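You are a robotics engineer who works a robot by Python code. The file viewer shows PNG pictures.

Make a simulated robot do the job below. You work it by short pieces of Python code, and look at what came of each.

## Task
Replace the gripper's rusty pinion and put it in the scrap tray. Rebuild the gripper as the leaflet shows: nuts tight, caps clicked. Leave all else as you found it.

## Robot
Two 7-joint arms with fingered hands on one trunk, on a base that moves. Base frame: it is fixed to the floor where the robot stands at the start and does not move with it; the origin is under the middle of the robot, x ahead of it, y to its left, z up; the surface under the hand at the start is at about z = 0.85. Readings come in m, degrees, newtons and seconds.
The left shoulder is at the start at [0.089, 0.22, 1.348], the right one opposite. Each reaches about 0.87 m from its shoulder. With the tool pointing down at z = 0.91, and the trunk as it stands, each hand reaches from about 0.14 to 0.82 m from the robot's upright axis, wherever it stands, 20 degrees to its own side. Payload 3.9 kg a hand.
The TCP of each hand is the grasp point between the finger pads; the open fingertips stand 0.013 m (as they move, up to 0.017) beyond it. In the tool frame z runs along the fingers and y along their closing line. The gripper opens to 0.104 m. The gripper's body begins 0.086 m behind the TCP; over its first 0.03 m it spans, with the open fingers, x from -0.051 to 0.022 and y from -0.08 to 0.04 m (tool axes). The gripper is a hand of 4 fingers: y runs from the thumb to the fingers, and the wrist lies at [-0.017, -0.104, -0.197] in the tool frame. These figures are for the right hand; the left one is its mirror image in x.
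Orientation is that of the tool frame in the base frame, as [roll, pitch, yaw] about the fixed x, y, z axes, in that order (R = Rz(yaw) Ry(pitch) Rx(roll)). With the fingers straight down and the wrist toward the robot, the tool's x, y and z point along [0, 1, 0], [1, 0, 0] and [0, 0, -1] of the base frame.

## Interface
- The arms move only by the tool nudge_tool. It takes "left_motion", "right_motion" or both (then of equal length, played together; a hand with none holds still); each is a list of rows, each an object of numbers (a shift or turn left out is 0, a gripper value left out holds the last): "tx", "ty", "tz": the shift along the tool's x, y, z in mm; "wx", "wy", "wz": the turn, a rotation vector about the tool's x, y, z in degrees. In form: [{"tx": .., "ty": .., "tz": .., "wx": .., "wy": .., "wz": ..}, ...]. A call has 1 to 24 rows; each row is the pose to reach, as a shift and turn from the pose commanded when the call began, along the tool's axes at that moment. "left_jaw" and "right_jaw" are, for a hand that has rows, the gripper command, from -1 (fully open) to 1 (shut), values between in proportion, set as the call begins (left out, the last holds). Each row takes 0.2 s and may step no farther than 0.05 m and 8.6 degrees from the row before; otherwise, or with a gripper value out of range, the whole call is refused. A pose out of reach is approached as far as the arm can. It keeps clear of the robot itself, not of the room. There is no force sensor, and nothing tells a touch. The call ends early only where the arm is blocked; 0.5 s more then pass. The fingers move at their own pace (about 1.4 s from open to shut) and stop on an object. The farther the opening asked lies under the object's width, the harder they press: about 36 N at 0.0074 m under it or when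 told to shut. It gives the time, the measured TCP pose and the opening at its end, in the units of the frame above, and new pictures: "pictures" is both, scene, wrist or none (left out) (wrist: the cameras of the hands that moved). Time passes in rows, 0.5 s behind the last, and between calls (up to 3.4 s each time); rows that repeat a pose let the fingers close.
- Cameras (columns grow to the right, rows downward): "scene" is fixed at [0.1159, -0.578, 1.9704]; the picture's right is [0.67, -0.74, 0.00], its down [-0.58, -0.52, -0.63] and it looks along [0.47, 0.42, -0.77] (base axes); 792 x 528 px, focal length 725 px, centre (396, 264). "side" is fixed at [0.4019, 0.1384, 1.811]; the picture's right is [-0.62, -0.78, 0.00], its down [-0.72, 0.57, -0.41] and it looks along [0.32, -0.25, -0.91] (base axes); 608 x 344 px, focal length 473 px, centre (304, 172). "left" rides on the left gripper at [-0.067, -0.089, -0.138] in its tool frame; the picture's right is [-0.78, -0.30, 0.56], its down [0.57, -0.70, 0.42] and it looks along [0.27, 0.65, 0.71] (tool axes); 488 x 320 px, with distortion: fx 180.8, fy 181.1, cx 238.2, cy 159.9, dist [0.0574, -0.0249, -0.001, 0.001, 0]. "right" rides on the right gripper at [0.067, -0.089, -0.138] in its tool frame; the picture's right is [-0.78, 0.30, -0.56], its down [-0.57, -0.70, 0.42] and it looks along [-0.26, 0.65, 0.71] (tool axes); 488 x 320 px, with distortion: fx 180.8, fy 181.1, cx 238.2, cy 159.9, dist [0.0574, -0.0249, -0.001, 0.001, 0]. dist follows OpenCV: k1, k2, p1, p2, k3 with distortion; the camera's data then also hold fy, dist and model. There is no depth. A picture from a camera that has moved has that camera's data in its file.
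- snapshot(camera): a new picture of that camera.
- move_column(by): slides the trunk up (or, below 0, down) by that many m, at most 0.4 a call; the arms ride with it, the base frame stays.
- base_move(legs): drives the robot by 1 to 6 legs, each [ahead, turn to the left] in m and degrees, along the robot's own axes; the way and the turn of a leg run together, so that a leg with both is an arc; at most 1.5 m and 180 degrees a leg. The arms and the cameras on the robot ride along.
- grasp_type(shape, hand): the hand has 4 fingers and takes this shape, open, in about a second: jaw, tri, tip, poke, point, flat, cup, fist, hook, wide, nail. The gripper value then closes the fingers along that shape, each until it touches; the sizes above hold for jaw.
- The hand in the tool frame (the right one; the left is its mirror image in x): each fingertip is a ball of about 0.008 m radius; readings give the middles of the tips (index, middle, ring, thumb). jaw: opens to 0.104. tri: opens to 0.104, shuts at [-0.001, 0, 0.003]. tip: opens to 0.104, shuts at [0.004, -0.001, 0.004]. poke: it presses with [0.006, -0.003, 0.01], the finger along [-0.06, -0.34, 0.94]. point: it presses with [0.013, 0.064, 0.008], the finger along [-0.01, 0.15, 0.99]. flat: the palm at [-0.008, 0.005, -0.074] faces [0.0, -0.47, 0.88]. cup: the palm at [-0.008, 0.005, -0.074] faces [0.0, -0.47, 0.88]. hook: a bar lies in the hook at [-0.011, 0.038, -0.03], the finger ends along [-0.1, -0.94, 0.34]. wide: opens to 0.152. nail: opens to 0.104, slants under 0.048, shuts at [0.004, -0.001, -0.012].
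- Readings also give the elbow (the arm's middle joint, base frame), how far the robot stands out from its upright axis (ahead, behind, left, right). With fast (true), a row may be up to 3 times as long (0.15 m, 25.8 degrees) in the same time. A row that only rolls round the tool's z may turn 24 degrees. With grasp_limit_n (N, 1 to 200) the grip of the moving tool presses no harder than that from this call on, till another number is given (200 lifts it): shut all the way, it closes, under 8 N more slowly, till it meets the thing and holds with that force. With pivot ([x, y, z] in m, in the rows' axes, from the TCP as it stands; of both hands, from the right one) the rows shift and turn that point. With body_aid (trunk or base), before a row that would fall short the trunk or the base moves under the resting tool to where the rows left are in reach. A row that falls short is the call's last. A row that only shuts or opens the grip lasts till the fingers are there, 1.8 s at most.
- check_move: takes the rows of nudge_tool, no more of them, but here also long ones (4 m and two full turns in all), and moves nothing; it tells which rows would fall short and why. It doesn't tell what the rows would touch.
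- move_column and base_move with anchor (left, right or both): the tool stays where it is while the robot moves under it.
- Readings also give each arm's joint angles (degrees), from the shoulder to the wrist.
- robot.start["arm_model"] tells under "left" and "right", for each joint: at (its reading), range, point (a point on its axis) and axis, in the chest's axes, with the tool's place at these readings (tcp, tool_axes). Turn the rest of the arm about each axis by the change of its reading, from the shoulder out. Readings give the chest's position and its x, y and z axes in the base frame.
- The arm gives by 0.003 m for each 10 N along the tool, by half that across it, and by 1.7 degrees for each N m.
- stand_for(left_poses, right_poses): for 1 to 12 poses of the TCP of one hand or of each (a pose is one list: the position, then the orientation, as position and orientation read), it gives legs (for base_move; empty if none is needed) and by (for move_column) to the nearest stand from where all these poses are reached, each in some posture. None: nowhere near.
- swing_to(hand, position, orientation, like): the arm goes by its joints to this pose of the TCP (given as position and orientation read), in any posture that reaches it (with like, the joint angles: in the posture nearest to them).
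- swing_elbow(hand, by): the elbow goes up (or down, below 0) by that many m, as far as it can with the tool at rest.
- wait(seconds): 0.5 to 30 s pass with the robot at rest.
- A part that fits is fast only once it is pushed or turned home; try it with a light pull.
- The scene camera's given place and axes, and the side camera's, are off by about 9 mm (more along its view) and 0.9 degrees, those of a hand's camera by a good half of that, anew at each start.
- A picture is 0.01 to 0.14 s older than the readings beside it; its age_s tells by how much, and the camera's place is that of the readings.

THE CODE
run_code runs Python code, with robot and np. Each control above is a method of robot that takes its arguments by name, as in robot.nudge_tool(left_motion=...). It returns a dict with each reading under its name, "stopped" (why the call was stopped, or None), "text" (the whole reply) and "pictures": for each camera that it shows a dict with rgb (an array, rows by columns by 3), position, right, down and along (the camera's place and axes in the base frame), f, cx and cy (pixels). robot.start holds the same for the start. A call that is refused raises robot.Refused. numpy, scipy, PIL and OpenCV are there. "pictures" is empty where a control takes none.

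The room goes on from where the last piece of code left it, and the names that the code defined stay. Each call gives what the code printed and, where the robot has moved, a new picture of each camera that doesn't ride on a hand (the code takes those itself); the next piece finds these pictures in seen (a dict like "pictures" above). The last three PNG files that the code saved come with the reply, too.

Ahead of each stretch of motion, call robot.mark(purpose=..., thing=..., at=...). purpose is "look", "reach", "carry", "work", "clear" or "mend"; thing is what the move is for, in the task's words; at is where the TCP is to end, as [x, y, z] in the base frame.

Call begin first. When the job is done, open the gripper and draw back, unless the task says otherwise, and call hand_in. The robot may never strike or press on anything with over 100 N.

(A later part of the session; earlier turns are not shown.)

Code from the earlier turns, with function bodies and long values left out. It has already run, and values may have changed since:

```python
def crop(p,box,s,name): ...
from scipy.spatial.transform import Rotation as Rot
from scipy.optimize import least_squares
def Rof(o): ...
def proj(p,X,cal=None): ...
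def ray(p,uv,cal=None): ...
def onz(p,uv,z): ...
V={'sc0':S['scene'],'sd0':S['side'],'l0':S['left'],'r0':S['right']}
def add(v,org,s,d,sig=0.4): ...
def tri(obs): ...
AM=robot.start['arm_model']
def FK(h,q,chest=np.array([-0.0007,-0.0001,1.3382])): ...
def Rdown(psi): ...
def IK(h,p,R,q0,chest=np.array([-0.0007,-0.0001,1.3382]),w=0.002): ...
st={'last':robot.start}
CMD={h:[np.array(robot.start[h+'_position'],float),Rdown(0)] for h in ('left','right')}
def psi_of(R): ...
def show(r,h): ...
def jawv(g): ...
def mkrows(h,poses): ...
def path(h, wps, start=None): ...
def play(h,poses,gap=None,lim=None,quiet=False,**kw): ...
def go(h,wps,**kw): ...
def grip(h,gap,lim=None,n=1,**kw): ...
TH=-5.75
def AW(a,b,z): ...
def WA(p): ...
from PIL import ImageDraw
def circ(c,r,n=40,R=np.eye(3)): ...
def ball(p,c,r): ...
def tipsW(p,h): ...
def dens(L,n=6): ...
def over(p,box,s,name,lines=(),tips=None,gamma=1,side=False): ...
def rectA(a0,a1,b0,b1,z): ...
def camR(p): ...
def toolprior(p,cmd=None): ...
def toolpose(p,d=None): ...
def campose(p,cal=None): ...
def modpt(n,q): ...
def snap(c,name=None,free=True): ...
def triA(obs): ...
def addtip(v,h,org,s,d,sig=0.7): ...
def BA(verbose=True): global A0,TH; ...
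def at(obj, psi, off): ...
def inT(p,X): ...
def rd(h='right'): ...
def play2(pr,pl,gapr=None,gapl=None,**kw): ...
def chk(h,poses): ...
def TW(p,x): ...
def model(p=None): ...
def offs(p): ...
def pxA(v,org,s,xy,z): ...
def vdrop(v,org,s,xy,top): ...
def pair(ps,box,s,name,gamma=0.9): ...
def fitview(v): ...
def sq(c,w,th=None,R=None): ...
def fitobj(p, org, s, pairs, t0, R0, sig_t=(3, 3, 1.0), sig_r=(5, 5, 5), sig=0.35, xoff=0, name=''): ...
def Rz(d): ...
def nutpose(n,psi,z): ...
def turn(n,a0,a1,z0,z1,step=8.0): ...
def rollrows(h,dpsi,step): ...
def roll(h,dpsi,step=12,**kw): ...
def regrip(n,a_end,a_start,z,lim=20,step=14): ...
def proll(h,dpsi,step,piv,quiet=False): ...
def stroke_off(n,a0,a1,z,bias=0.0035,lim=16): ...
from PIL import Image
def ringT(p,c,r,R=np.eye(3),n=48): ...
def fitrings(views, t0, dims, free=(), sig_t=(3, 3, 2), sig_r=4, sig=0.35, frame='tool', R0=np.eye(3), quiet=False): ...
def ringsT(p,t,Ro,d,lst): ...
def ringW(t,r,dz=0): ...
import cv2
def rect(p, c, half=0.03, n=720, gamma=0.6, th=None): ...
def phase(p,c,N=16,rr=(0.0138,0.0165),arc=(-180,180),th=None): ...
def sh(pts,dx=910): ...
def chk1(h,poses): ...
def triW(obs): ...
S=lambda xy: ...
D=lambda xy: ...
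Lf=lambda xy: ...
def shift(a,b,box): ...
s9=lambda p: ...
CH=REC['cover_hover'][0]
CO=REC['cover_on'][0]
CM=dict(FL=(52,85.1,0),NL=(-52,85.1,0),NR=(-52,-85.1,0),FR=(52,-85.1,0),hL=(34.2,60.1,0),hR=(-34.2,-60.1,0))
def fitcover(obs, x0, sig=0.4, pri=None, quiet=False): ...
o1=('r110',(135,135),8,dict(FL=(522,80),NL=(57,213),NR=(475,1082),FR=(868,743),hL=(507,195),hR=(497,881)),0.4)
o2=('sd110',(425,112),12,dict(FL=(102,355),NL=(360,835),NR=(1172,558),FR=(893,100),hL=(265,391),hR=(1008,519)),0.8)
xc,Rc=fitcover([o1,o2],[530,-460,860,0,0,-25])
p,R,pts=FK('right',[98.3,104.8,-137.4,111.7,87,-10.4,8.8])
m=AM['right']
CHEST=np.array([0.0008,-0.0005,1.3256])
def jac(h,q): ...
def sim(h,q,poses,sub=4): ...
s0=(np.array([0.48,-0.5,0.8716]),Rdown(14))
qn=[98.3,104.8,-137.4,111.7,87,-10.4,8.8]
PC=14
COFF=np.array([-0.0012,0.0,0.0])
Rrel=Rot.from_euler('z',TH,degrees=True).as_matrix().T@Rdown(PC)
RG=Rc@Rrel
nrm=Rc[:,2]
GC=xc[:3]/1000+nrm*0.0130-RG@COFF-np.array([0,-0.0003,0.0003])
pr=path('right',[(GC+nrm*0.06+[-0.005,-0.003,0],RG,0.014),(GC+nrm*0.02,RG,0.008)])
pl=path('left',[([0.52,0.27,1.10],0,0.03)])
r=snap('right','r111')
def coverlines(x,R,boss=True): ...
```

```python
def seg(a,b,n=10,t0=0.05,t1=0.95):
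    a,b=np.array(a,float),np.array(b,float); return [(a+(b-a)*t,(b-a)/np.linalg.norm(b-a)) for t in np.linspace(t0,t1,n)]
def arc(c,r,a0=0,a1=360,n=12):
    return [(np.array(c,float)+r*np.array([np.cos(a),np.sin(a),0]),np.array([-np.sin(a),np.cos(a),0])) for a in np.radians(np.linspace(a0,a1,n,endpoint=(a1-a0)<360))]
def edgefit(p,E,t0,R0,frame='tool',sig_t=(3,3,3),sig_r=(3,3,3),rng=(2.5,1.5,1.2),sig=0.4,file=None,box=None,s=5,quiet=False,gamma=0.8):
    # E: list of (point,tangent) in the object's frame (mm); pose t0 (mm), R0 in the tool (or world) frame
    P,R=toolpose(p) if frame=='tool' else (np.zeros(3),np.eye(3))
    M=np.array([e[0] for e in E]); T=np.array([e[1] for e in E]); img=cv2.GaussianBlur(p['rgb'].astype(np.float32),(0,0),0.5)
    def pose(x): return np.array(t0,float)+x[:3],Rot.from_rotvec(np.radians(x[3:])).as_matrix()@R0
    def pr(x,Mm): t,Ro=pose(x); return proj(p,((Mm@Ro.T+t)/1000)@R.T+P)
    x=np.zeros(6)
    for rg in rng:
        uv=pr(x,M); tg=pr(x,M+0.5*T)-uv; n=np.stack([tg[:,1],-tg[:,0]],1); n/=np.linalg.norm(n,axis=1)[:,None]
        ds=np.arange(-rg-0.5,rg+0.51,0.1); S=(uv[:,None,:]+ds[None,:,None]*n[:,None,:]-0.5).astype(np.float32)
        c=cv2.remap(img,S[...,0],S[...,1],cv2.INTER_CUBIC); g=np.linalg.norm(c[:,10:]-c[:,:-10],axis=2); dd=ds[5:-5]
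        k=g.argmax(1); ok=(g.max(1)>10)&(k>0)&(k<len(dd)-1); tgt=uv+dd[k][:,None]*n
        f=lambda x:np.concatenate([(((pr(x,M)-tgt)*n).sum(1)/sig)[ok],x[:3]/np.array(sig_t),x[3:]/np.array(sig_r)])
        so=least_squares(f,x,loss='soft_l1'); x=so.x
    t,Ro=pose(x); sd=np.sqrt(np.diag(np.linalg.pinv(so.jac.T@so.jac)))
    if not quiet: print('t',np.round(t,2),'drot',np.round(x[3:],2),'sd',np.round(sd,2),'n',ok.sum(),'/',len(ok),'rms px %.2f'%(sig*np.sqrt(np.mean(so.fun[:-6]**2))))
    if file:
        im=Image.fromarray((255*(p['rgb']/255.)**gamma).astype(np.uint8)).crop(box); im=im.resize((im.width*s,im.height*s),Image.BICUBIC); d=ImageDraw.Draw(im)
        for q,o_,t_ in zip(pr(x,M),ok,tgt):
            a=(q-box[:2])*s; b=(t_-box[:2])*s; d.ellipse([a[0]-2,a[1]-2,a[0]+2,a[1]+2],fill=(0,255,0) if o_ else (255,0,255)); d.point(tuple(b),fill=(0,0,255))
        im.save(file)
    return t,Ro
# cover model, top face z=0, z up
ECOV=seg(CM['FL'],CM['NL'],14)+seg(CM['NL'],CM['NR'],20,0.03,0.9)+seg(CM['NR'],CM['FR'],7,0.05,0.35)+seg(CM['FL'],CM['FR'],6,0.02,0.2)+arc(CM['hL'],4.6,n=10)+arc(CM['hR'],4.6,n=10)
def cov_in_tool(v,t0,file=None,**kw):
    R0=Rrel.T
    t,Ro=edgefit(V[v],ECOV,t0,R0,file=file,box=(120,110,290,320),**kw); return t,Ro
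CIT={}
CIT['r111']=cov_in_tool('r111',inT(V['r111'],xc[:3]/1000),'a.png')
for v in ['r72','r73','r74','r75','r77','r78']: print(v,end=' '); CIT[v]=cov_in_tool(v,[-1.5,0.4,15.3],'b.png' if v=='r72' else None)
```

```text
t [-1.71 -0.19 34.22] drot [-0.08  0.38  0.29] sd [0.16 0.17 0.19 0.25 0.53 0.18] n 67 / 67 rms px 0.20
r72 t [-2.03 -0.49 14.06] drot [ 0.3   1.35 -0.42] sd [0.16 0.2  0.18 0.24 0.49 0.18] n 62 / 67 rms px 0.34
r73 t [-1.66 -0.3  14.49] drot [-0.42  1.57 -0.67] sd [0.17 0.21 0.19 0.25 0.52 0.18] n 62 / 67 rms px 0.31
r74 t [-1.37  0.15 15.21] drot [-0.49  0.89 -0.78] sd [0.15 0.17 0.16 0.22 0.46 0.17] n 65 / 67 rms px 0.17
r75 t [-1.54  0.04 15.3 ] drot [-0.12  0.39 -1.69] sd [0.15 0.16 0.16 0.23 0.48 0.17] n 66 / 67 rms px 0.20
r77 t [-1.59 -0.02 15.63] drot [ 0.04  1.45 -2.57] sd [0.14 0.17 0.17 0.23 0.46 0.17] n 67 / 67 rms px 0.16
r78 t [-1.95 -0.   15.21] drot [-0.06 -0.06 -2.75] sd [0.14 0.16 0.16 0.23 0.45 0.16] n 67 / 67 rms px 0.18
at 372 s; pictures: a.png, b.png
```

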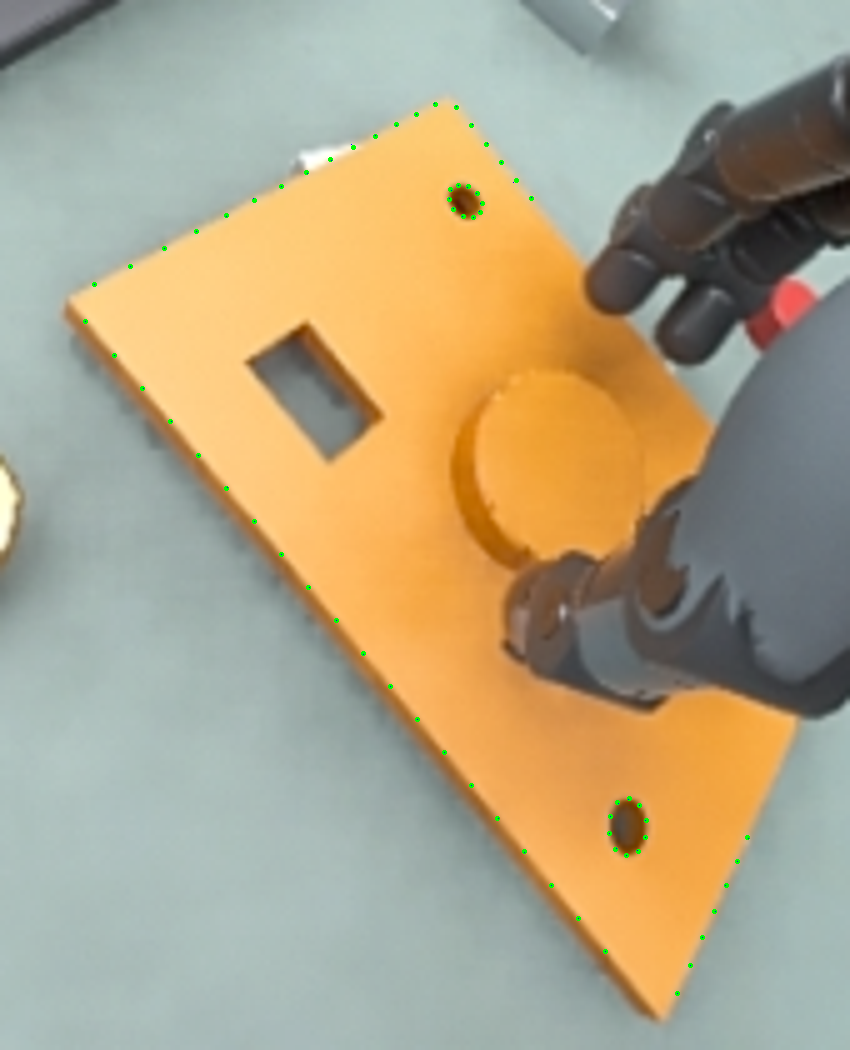

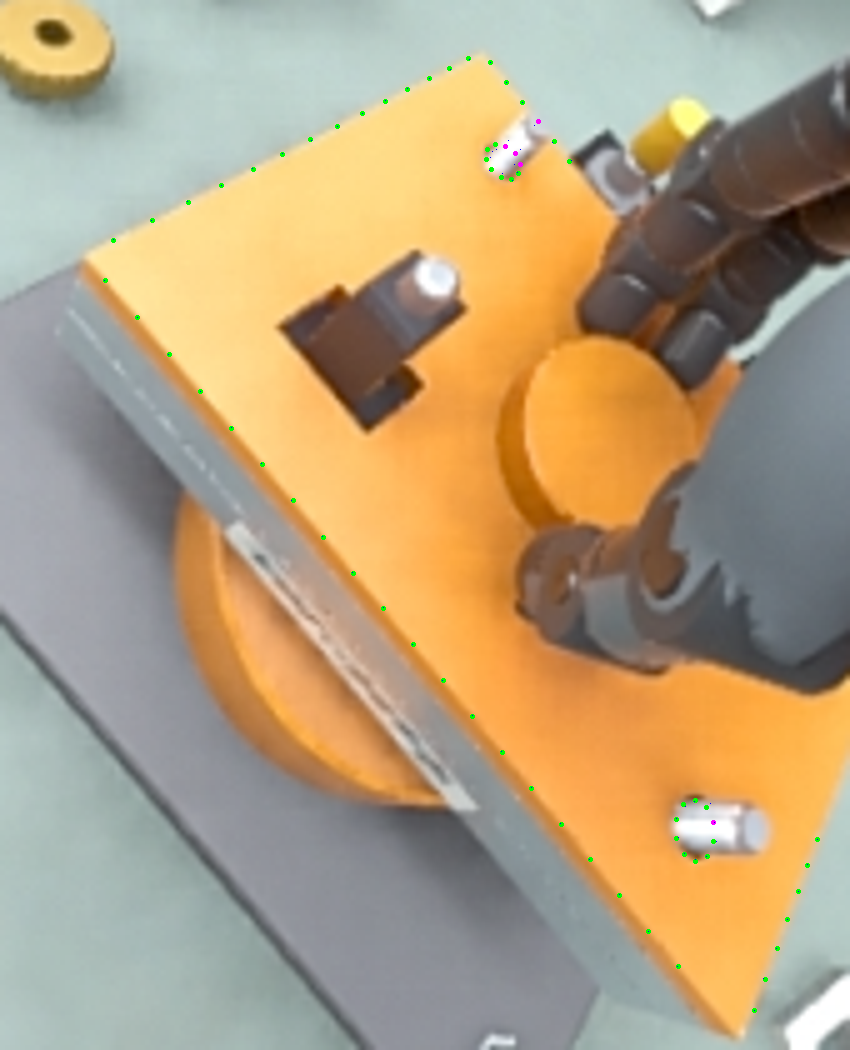

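```python
p0,R0=CMD['right']
GC=p0+R0@np.array([-0.0003,-0.0001,0.0216])
go('right',[(GC+nrm*0.004,None,0.005),(GC,None,0.002)])
r=snap('right','r112'); CIT['r112']=cov_in_tool('r112',[-1.4,0,13.2])
grip('right',0,lim=18,n=4)
r=snap('right','r113'); CIT['r113']=cov_in_tool('r113',[-1.4,0,13.2])
pair([V['r112'],V['r113']],(205,150,285,245),11,'a.png')
```

```text
t 373.7 right pos [ 0.5276 -0.4522  0.8756] psi 1.4 | err mm [-0.  -0.1  3. ] deg [-0.2 -0.   0.2] gap 0.0532 stopped None
   tips [[9.4, 33.6, 4.2], [-10.9, 35.5, 4.6], [-29.6, -7.4, -54.3], [-0.5, -36.3, 3.2]] q [29.6, 84.6, -78.0, 91.0, 15.3, -7.2, 81.8]
t [-1.33 -0.45 13.93] drot [0.03 0.47 0.17] sd [0.15 0.16 0.15 0.2  0.43 0.16] n 67 / 67 rms px 0.16
t 375.0 right pos [ 0.5288 -0.4516  0.8754] psi 1.4 | err mm [1.2 0.5 2.8] deg [-0.2 -0.1  0.2] gap 0.0376 stopped None
   tips [[9.2, 25.3, 4.0], [-11.3, 25.4, 3.8], [-29.6, -7.4, -54.3], [-0.2, -31.3, 3.2]] q [29.4, 84.6, -77.7, 91.0, 15.1, -7.2, 81.9]
t [-1.53 -1.38 13.94] drot [-0.11  0.49  0.15] sd [0.15 0.16 0.15 0.2  0.43 0.16] n 67 / 67 rms px 0.15
at 375 s; pictures: scene, side, a.png
```

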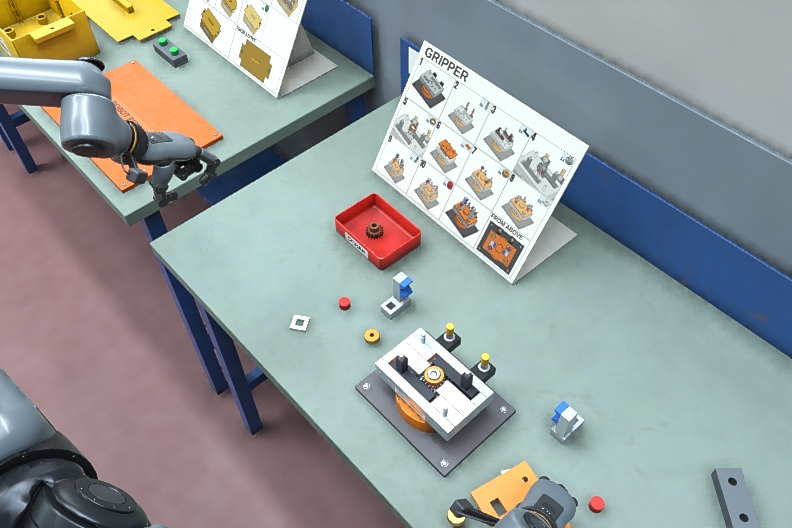

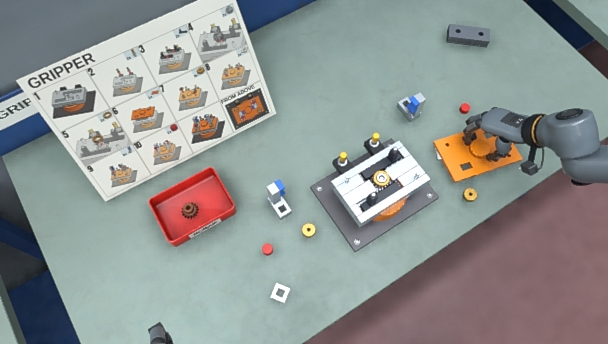

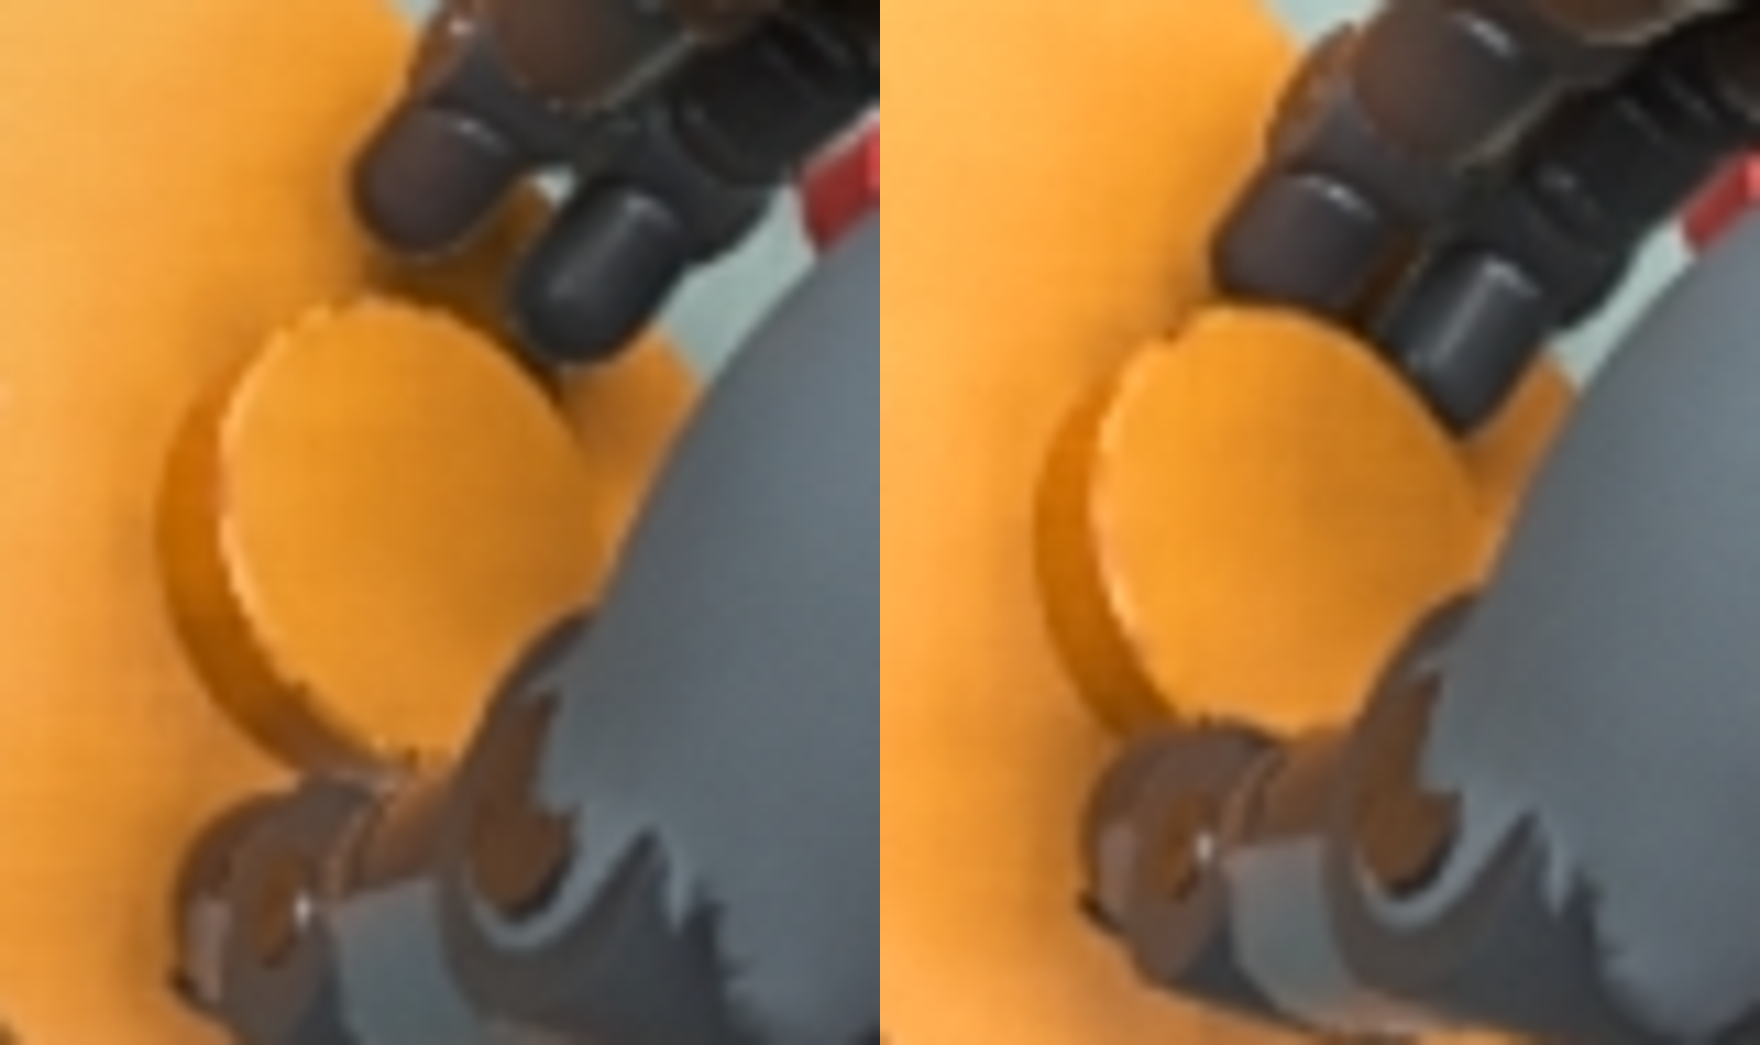

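```python
pg=psi_of(RG)
pl=[(GC+nrm*0.0012,RG)]*2+path('right',[(GC+[0,0,0.007],None,0.002),(GC+[0,0,0.016],pg,0.003)],start=(GC+nrm*0.0012,RG))
play('right',pl,lim=14)
r=snap('right','r114'); CIT['r114']=cov_in_tool('r114',[-1.4,-0.3,14.6])
pair([V['r113'],V['r114']],(205,150,285,245),11,'a.png')
```

```text
t 377.1 right pos [ 0.527  -0.4524  0.8893] psi 1.3 | err mm [-0.6 -0.3  0.7] deg [ 0.2 -0.1  0. ] gap 0.0349 stopped None
   tips [[8.8, 23.8, 3.6], [-11.6, 23.9, 4.2], [-30.3, -5.6, -63.9], [-0.1, -26.1, 3.2]] q [35.2, 87.4, -83.2, 95.2, 18.6, -11.1, 79.8]
t [-1.54 -0.41 14.19] drot [-0.41  0.75 -1.33] sd [0.15 0.16 0.16 0.22 0.46 0.17] n 67 / 67 rms px 0.22
at 377 s; pictures: scene, side, a.png
```

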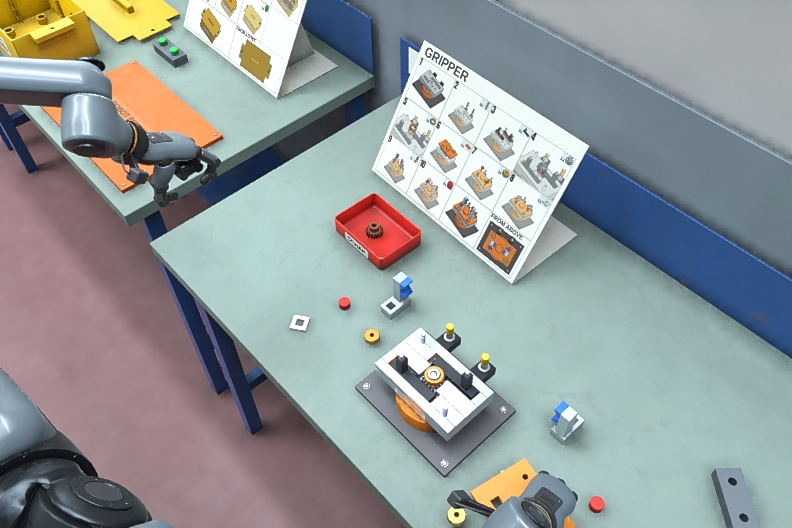

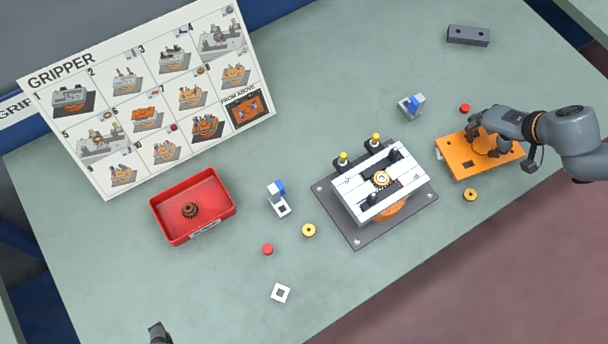

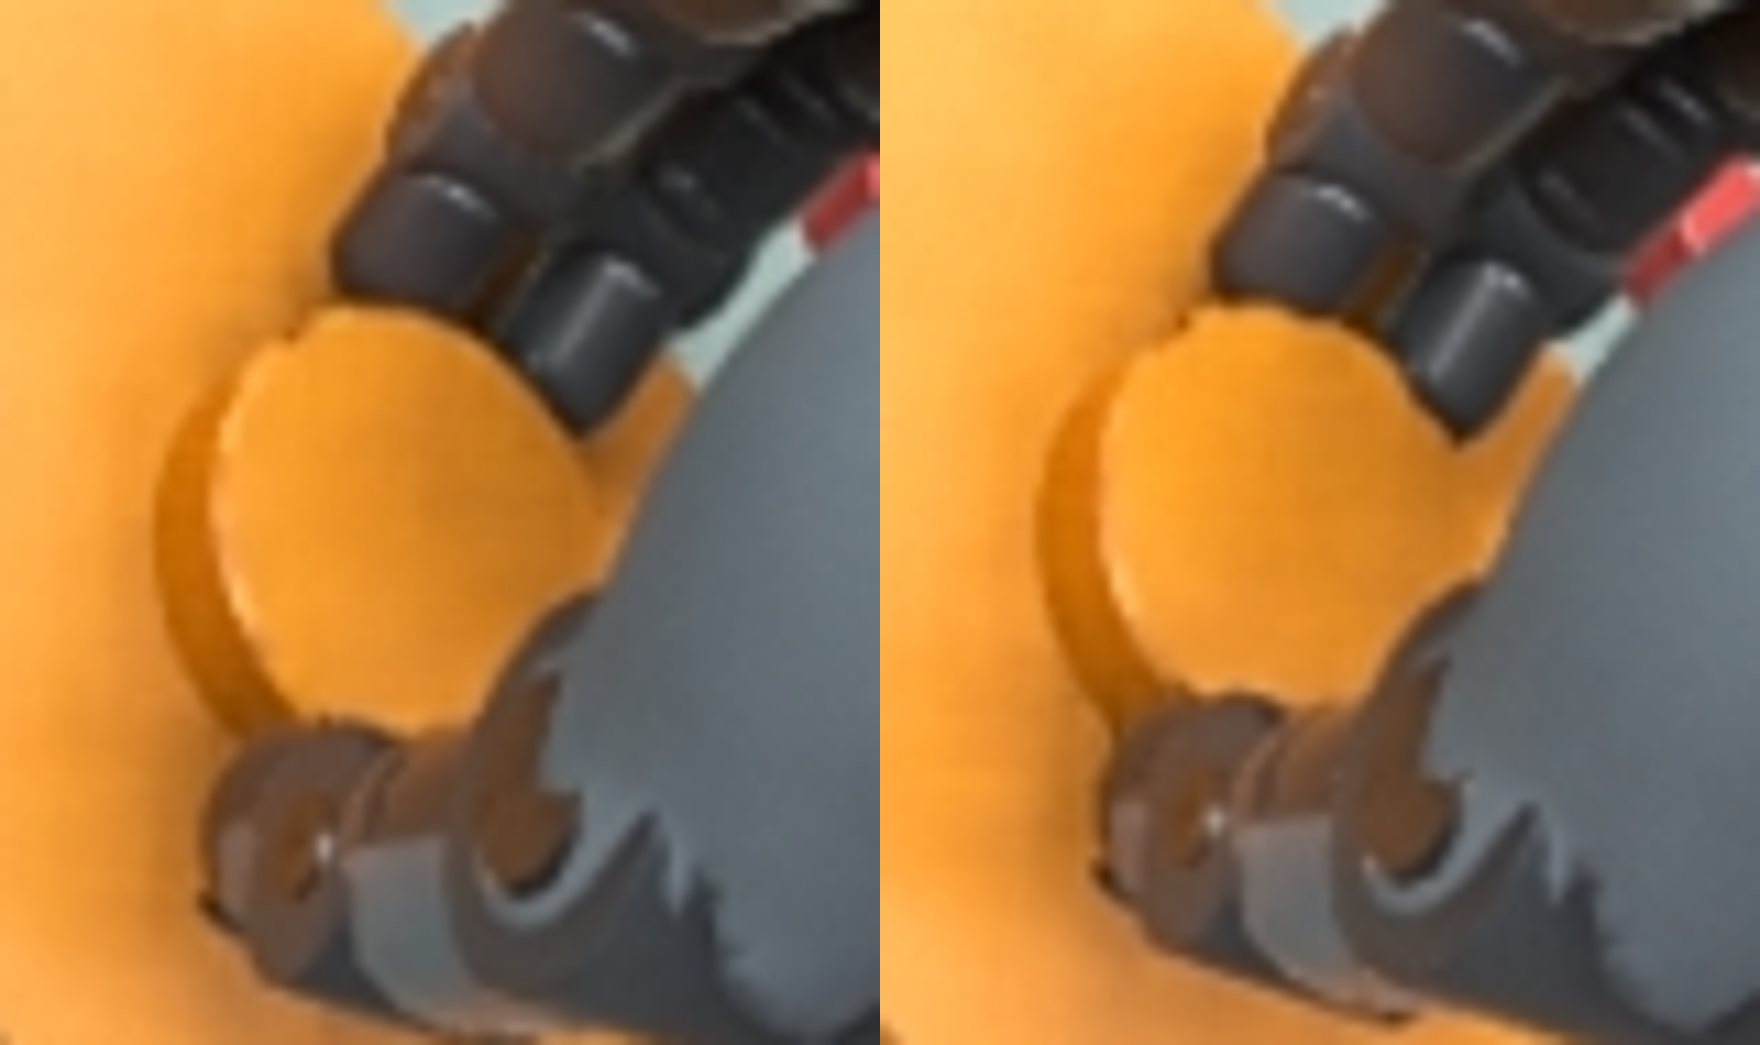

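```python
robot.mark(purpose='carry',thing='cover',at=[float(x) for x in CO])
p0=CMD['right'][0].copy()
pl=path('right',[(p0+[0,0,0.006],pg,0.006),(p0+[0.001,0.001,0.024],pg,0.009),([0.536,-0.442,0.965],pg-1,0.013),([0.545,-0.42,0.998],pg,0.013),([0.549,-0.407,1.006],pg+1,0.008)])
print(len(pl)); print(np.round(sim('right',st['last']['right_joint angles'],pl)[::3]))
play('right',pl)
r=snap('right','r115'); CIT['r115']=cov_in_tool('r115',[-1.4,-0.3,14.6],'a.png')
```

```text
15
[[ 36.  88. -84.  96.  20. -11.  79.]
 [ 40.  91. -87.  99.  23. -12.  77.]
 [ 47.  95. -91. 104.  31. -15.  72.]
 [ 53.  97. -93. 109.  38. -18.  67.]
 [ 58.  99. -94. 112.  44. -22.  62.]]
t 381.2 right pos [ 0.5488 -0.4066  1.0051] psi 2.1 | err mm [-0.2  0.4 -0.9] deg [-0.2  0.1 -0.2] gap 0.0352 stopped None
   tips [[8.8, 23.8, 3.6], [-11.6, 23.9, 4.2], [-29.5, -4.3, -64.9], [0.3, -29.1, 3.3]] q [61.7, 98.2, -96.0, 113.7, 45.6, -23.5, 61.1]
t [-1.17 -0.38 14.46] drot [-0.6   0.73 -0.7 ] sd [0.15 0.17 0.16 0.22 0.45 0.16] n 66 / 67 rms px 0.21
at 381 s; pictures: scene, side, a.png
```

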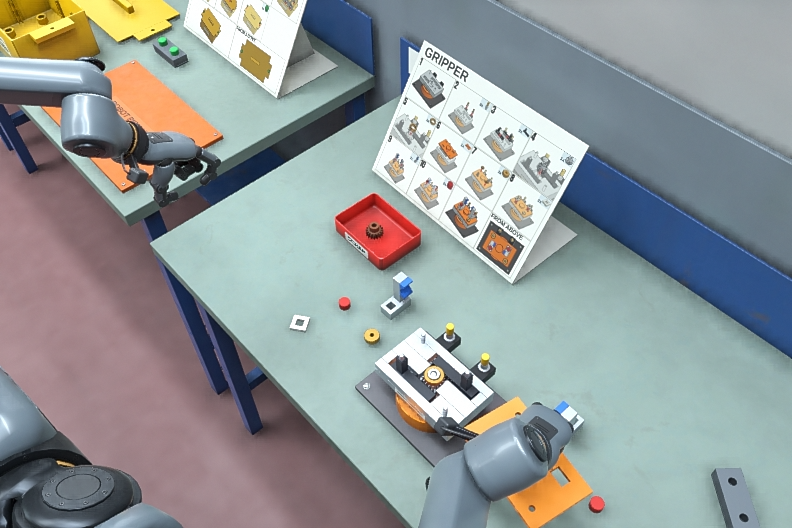

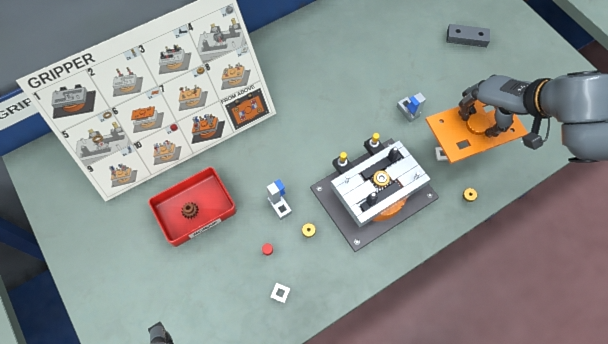

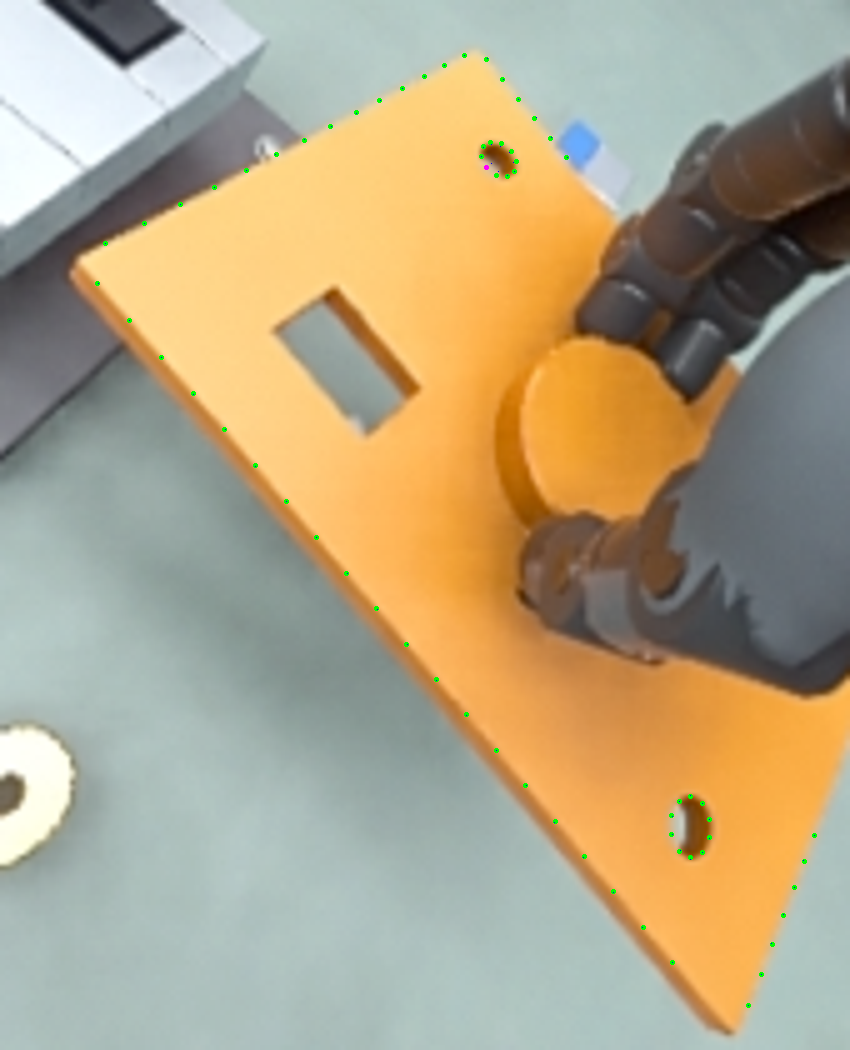

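```python
PSC=13.7
CO2=CO+Rdown(14)@np.array([-0.00086,-0.0001,0])
H=np.array([CO2[0],CO2[1],1.0065])
p0=CMD['right'][0].copy()
pl=path('right',[(p0+[0.002,0.008,0.003],pg+1.5,0.009),(p0+[0.008,0.035,0.005],pg+3,0.014),(H+[-0.007,-0.033,0.004],PSC-2,0.019),(H+[-0.0015,-0.007,0.002],PSC-0.5,0.014),(H,PSC,0.004)])
print(len(pl)); print(np.round(sim('right',st['last']['right_joint angles'],pl)[::3]))
play('right',pl)
r=snap('right','r116'); CIT['r116']=cov_in_tool('r116',[-1.4,-0.3,14.6])
Image.fromarray(r['rgb']).resize((1952,1280),Image.LANCZOS).save('a.png')
pair([V['r75'],r],(80,110,290,320),4,'b.png')
```

```text
15
[[ 62.  98. -96. 114.  46. -24.  61.]
 [ 63.  94. -95. 116.  43. -28.  64.]
 [ 64.  89. -93. 117.  41. -32.  66.]
 [ 66.  83. -93. 116.  41. -36.  67.]
 [ 67.  77. -92. 115.  40. -38.  68.]]
t 384.7 right pos [ 0.5926 -0.2052  1.0061] psi 13.5 | err mm [-0.1  0.4 -0.4] deg [ 0.   0.4 -0.2] gap 0.035 stopped None
   tips [[8.8, 23.8, 3.6], [-11.6, 23.9, 4.2], [-29.5, -4.3, -64.9], [-0.2, -27.0, 2.5]] q [66.6, 75.5, -91.6, 114.3, 40.6, -38.9, 67.6]
t [-1.45 -0.42 14.56] drot [-0.51  0.78 -1.63] sd [0.14 0.16 0.17 0.23 0.45 0.16] n 67 / 67 rms px 0.25
at 385 s; pictures: scene, side, a.png, b.png
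```

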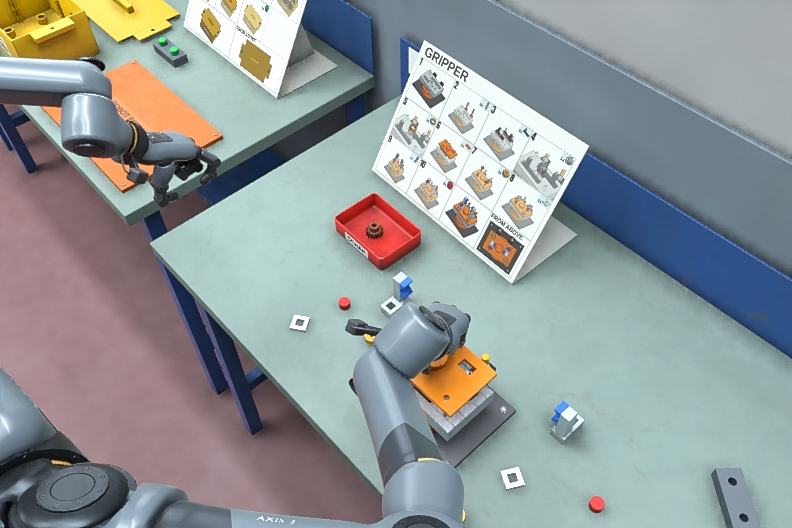

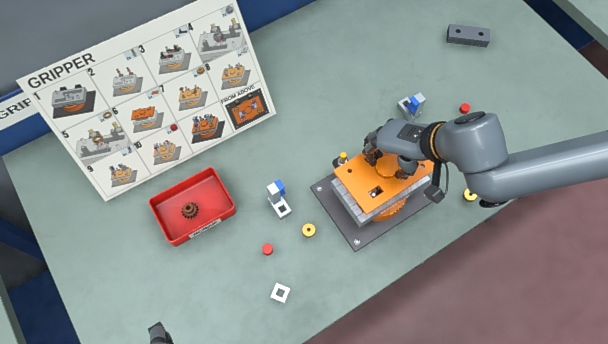

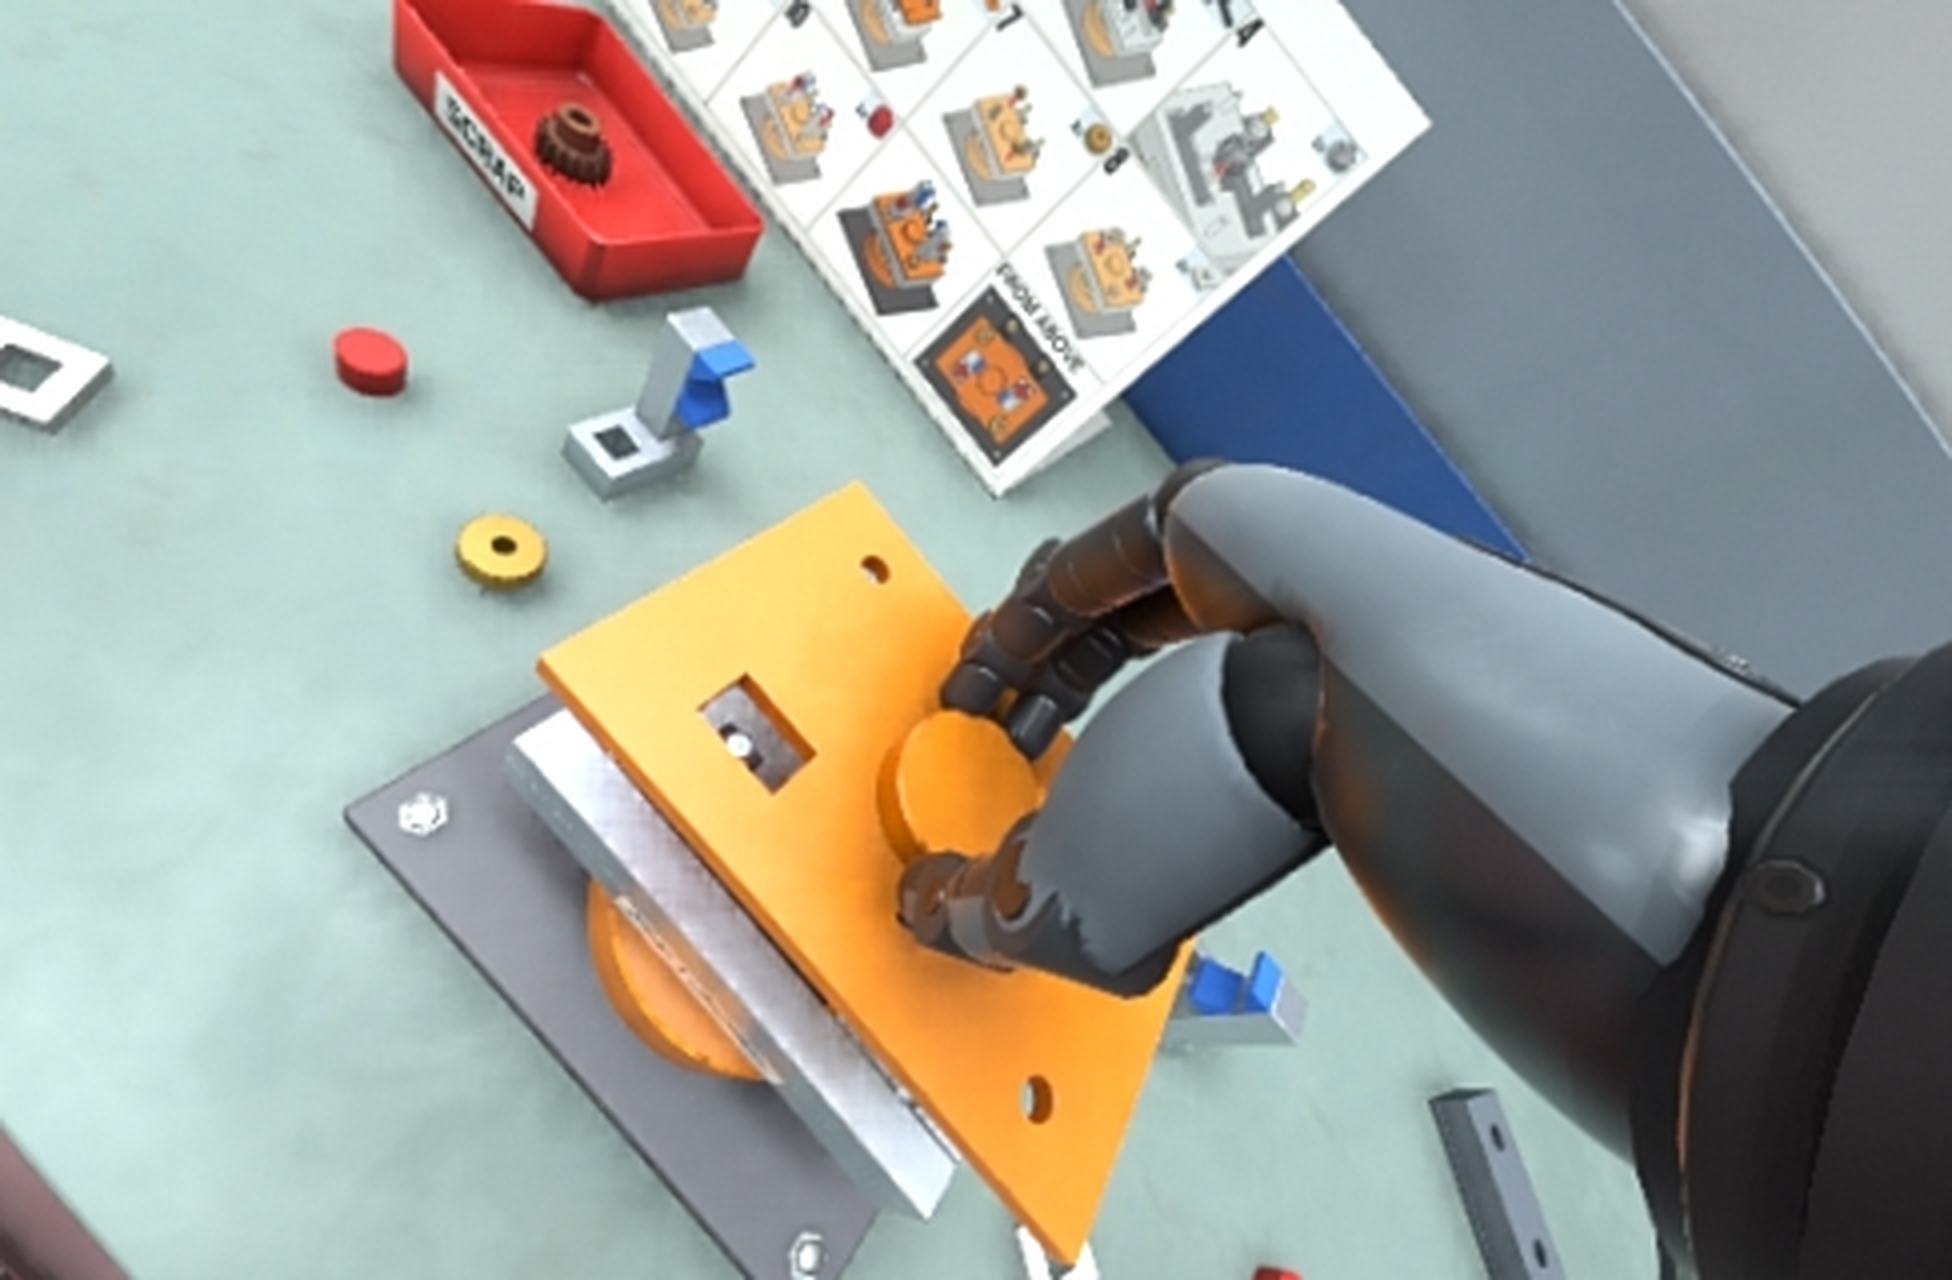

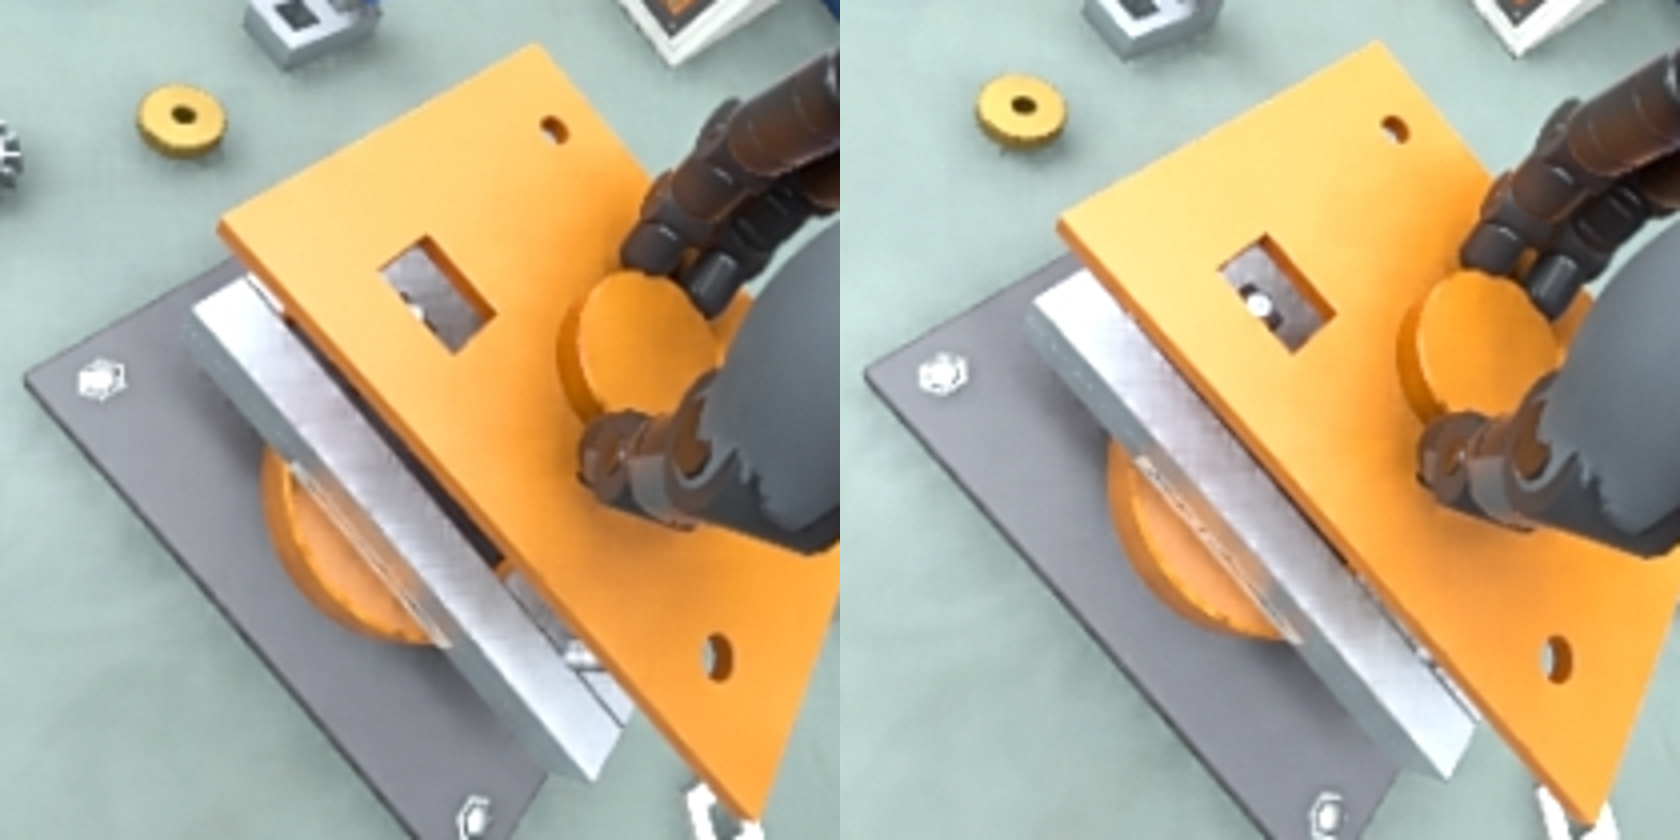

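```python
add('r116',(0,0),4,dict(bNL=(344,812),tNL=(423,814),tNR=(807,1254),lfBR=(998,496),lfTR=(1432,123)),0.5)
fitview('r116'); print('offs',offs(V['r116'])*1000)
def worldpose(v,t,Ro):
    P,R=toolpose(V[v]); X=P+R@t/1000; Rw=Rot.from_euler('z',-TH,degrees=True).as_matrix()@R@Ro
    return np.round(WA(X)*1000,2),np.round(np.degrees(Rot.from_matrix(Rw).as_rotvec()),2),[np.round(WA(X+R@Ro@np.array(CM[k])/1000+R@Ro@[0,0,-0.0075])*1000,1).tolist() for k in('hL','hR')]
print(worldpose('r116',*CIT['r116']))
# base plate + housing edges, frame A, origin at the centre on z=941.2
zb_=857.6-941.2; zh=933.6-941.2
EB=seg((-79,109,zb_),(-79,-75,zb_),16)+seg((-79,109,zb_),(-20,109,zb_),8)
EH=seg((-52,85.1,zh),(-52,-85.1,zh),14)
def house_in_tool(v,E,file=None):
    p=V[v]; P,R=toolpose(p); R0=R.T@Rot.from_euler('z',TH,degrees=True).as_matrix(); t0=R.T@(AW(0,0,0.9412)-P)*1000
    return edgefit(p,E,t0,R0,sig_t=(1.5,1.5,0.7),sig_r=(0.15,0.15,0.3),rng=(1.5,1.0,1.0),file=file,box=(70,110,290,320)),t0
for v in ['r74','r75','r116']:
    (th_,Rh),t0=house_in_tool(v,EB+EH,'a.png' if v=='r116' else None); t,Ro=CIT[v]
    print(v,'prior',np.round(t0,1),'cover in housing',np.round(Rh.T@(t-th_),2),np.round(np.degrees(Rot.from_matrix(Rh.T@Ro).as_rotvec()),2))
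v='r72'; (th_,Rh),t0=house_in_tool(v,EB); t,Ro=CIT[v]; print(v,'cover in housing',np.round(Rh.T@(t-th_),2),np.round(np.degrees(Rot.from_matrix(Rh.T@Ro).as_rotvec()),2))
print('pinL',pxA('r116',(0,0),4,(739,745),0.978))
```

```text
r116 d [0.  0.2 0.1] [-0.01  0.01  0.01] rms 0.30
offs [-0.592   0.4529  0.4083]
(array([ -1.32,  -0.69, 992.35]), array([0.97, 0.14, 1.11]), [[31.7, 60.2, 985.8], [-34.4, -61.3, 983.9]])
t [-0.09  0.84 37.67] drot [-0.01  0.   -0.11] sd [0.32 0.25 0.61 0.11 0.14 0.08] n 38 / 38 rms px 0.13
r74 prior [-1.9  0.5 37.7] cover in housing [-0.21 -1.47 22.46] [ 1.09 -0.16  0.66]
t [-0.74  0.77 71.45] drot [ 0.01 -0.   -0.02] sd [0.33 0.24 0.64 0.11 0.14 0.09] n 38 / 38 rms px 0.10
r75 prior [-1.8  1.1 71.5] cover in housing [-0.44 -1.11 56.14] [ 0.52 -0.02  1.71]
t [-0.36  1.78 65.44] drot [ 0.08  0.03 -0.06] sd [0.34 0.26 0.7  0.12 0.15 0.09] n 38 / 38 rms px 0.12
r116 prior [-1.4  1.3 65.7] cover in housing [-1.47 -1.81 50.88] [0.97 0.05 1.05]
t [-0.65  0.55 15.12] drot [ 0.    0.02 -0.07] sd [0.38 0.27 0.7  0.15 0.15 0.1 ] n 24 / 24 rms px 0.17
r72 cover in housing [-0.5  -1.65  1.06] [1.05 0.65 0.47]
pinL [-27.6  45.2 978. ]
at 385 s; pictures: a.png
```

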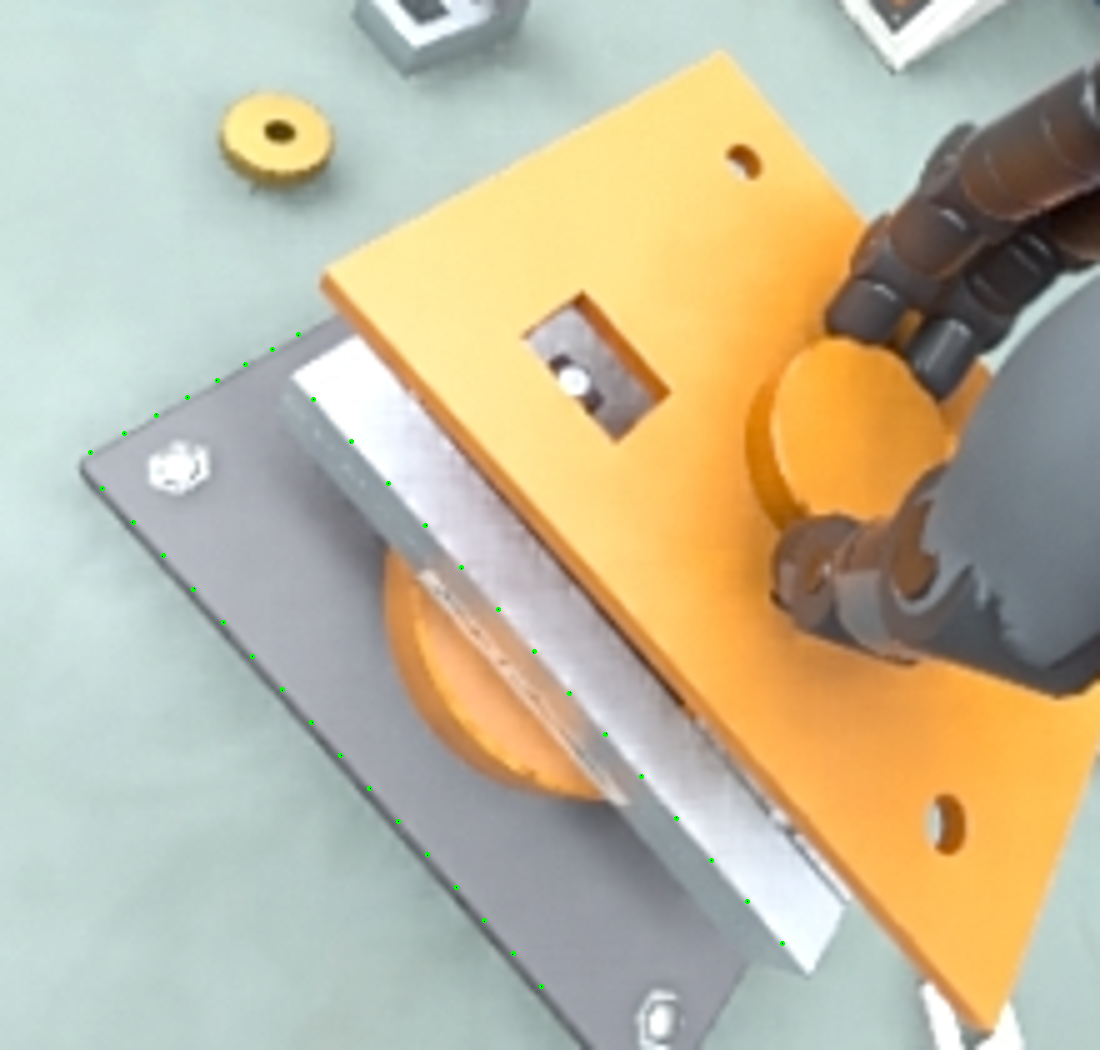

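```python
def dA(a,b,z=0): return AW(a/1000,b/1000,z/1000)-AW(0,0,0)
H=CMD['right'][0]+dA(1.1,0.4); PSC=13.1
robot.mark(purpose='work',thing='cover',at=[float(H[0]),float(H[1]),0.955])
go('right',[(H+[0,0,-0.003],PSC,0.0015),([H[0],H[1],0.9955],PSC,0.003),([H[0],H[1],0.986],PSC,0.0016)])
def covrel(v,z=14.6,E=None,file=None):
    t,Ro=CIT[v]=cov_in_tool(v,[-1.4,-0.3,z]); (th_,Rh),t0=house_in_tool(v,E or EB+EH,file)
    print(v,'cover in housing',np.round(Rh.T@(t-th_),2),np.round(np.degrees(Rot.from_matrix(Rh.T@Ro).as_rotvec()),2))
r=snap('right','r117'); covrel('r117')
pair([V['r74'],r],(120,110,290,320),5,'b.png')
```

```text
t 387.4 right pos [ 0.5939 -0.2047  0.9857] psi 13.1 | err mm [ 0.   0.6 -0.3] deg [-0.3  0.  -0. ] gap 0.035 stopped None
   tips [[8.8, 23.8, 3.6], [-11.6, 23.9, 4.2], [-29.5, -4.3, -64.9], [-0.2, -27.0, 2.5]] q [63.9, 73.2, -91.4, 111.9, 36.5, -38.6, 70.0]
t [-1.32 -0.3  14.66] drot [-0.49 -0.07 -1.58] sd [0.16 0.16 0.17 0.23 0.45 0.16] n 66 / 67 rms px 0.21
t [-0.16 -0.4  44.39] drot [ 0.04  0.   -0.15] sd [0.32 0.24 0.64 0.11 0.14 0.08] n 38 / 38 rms px 0.13
r117 cover in housing [ 0.47 -0.96 29.74] [-0.12 -0.48  0.45]
at 387 s; pictures: scene, side, b.png
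```

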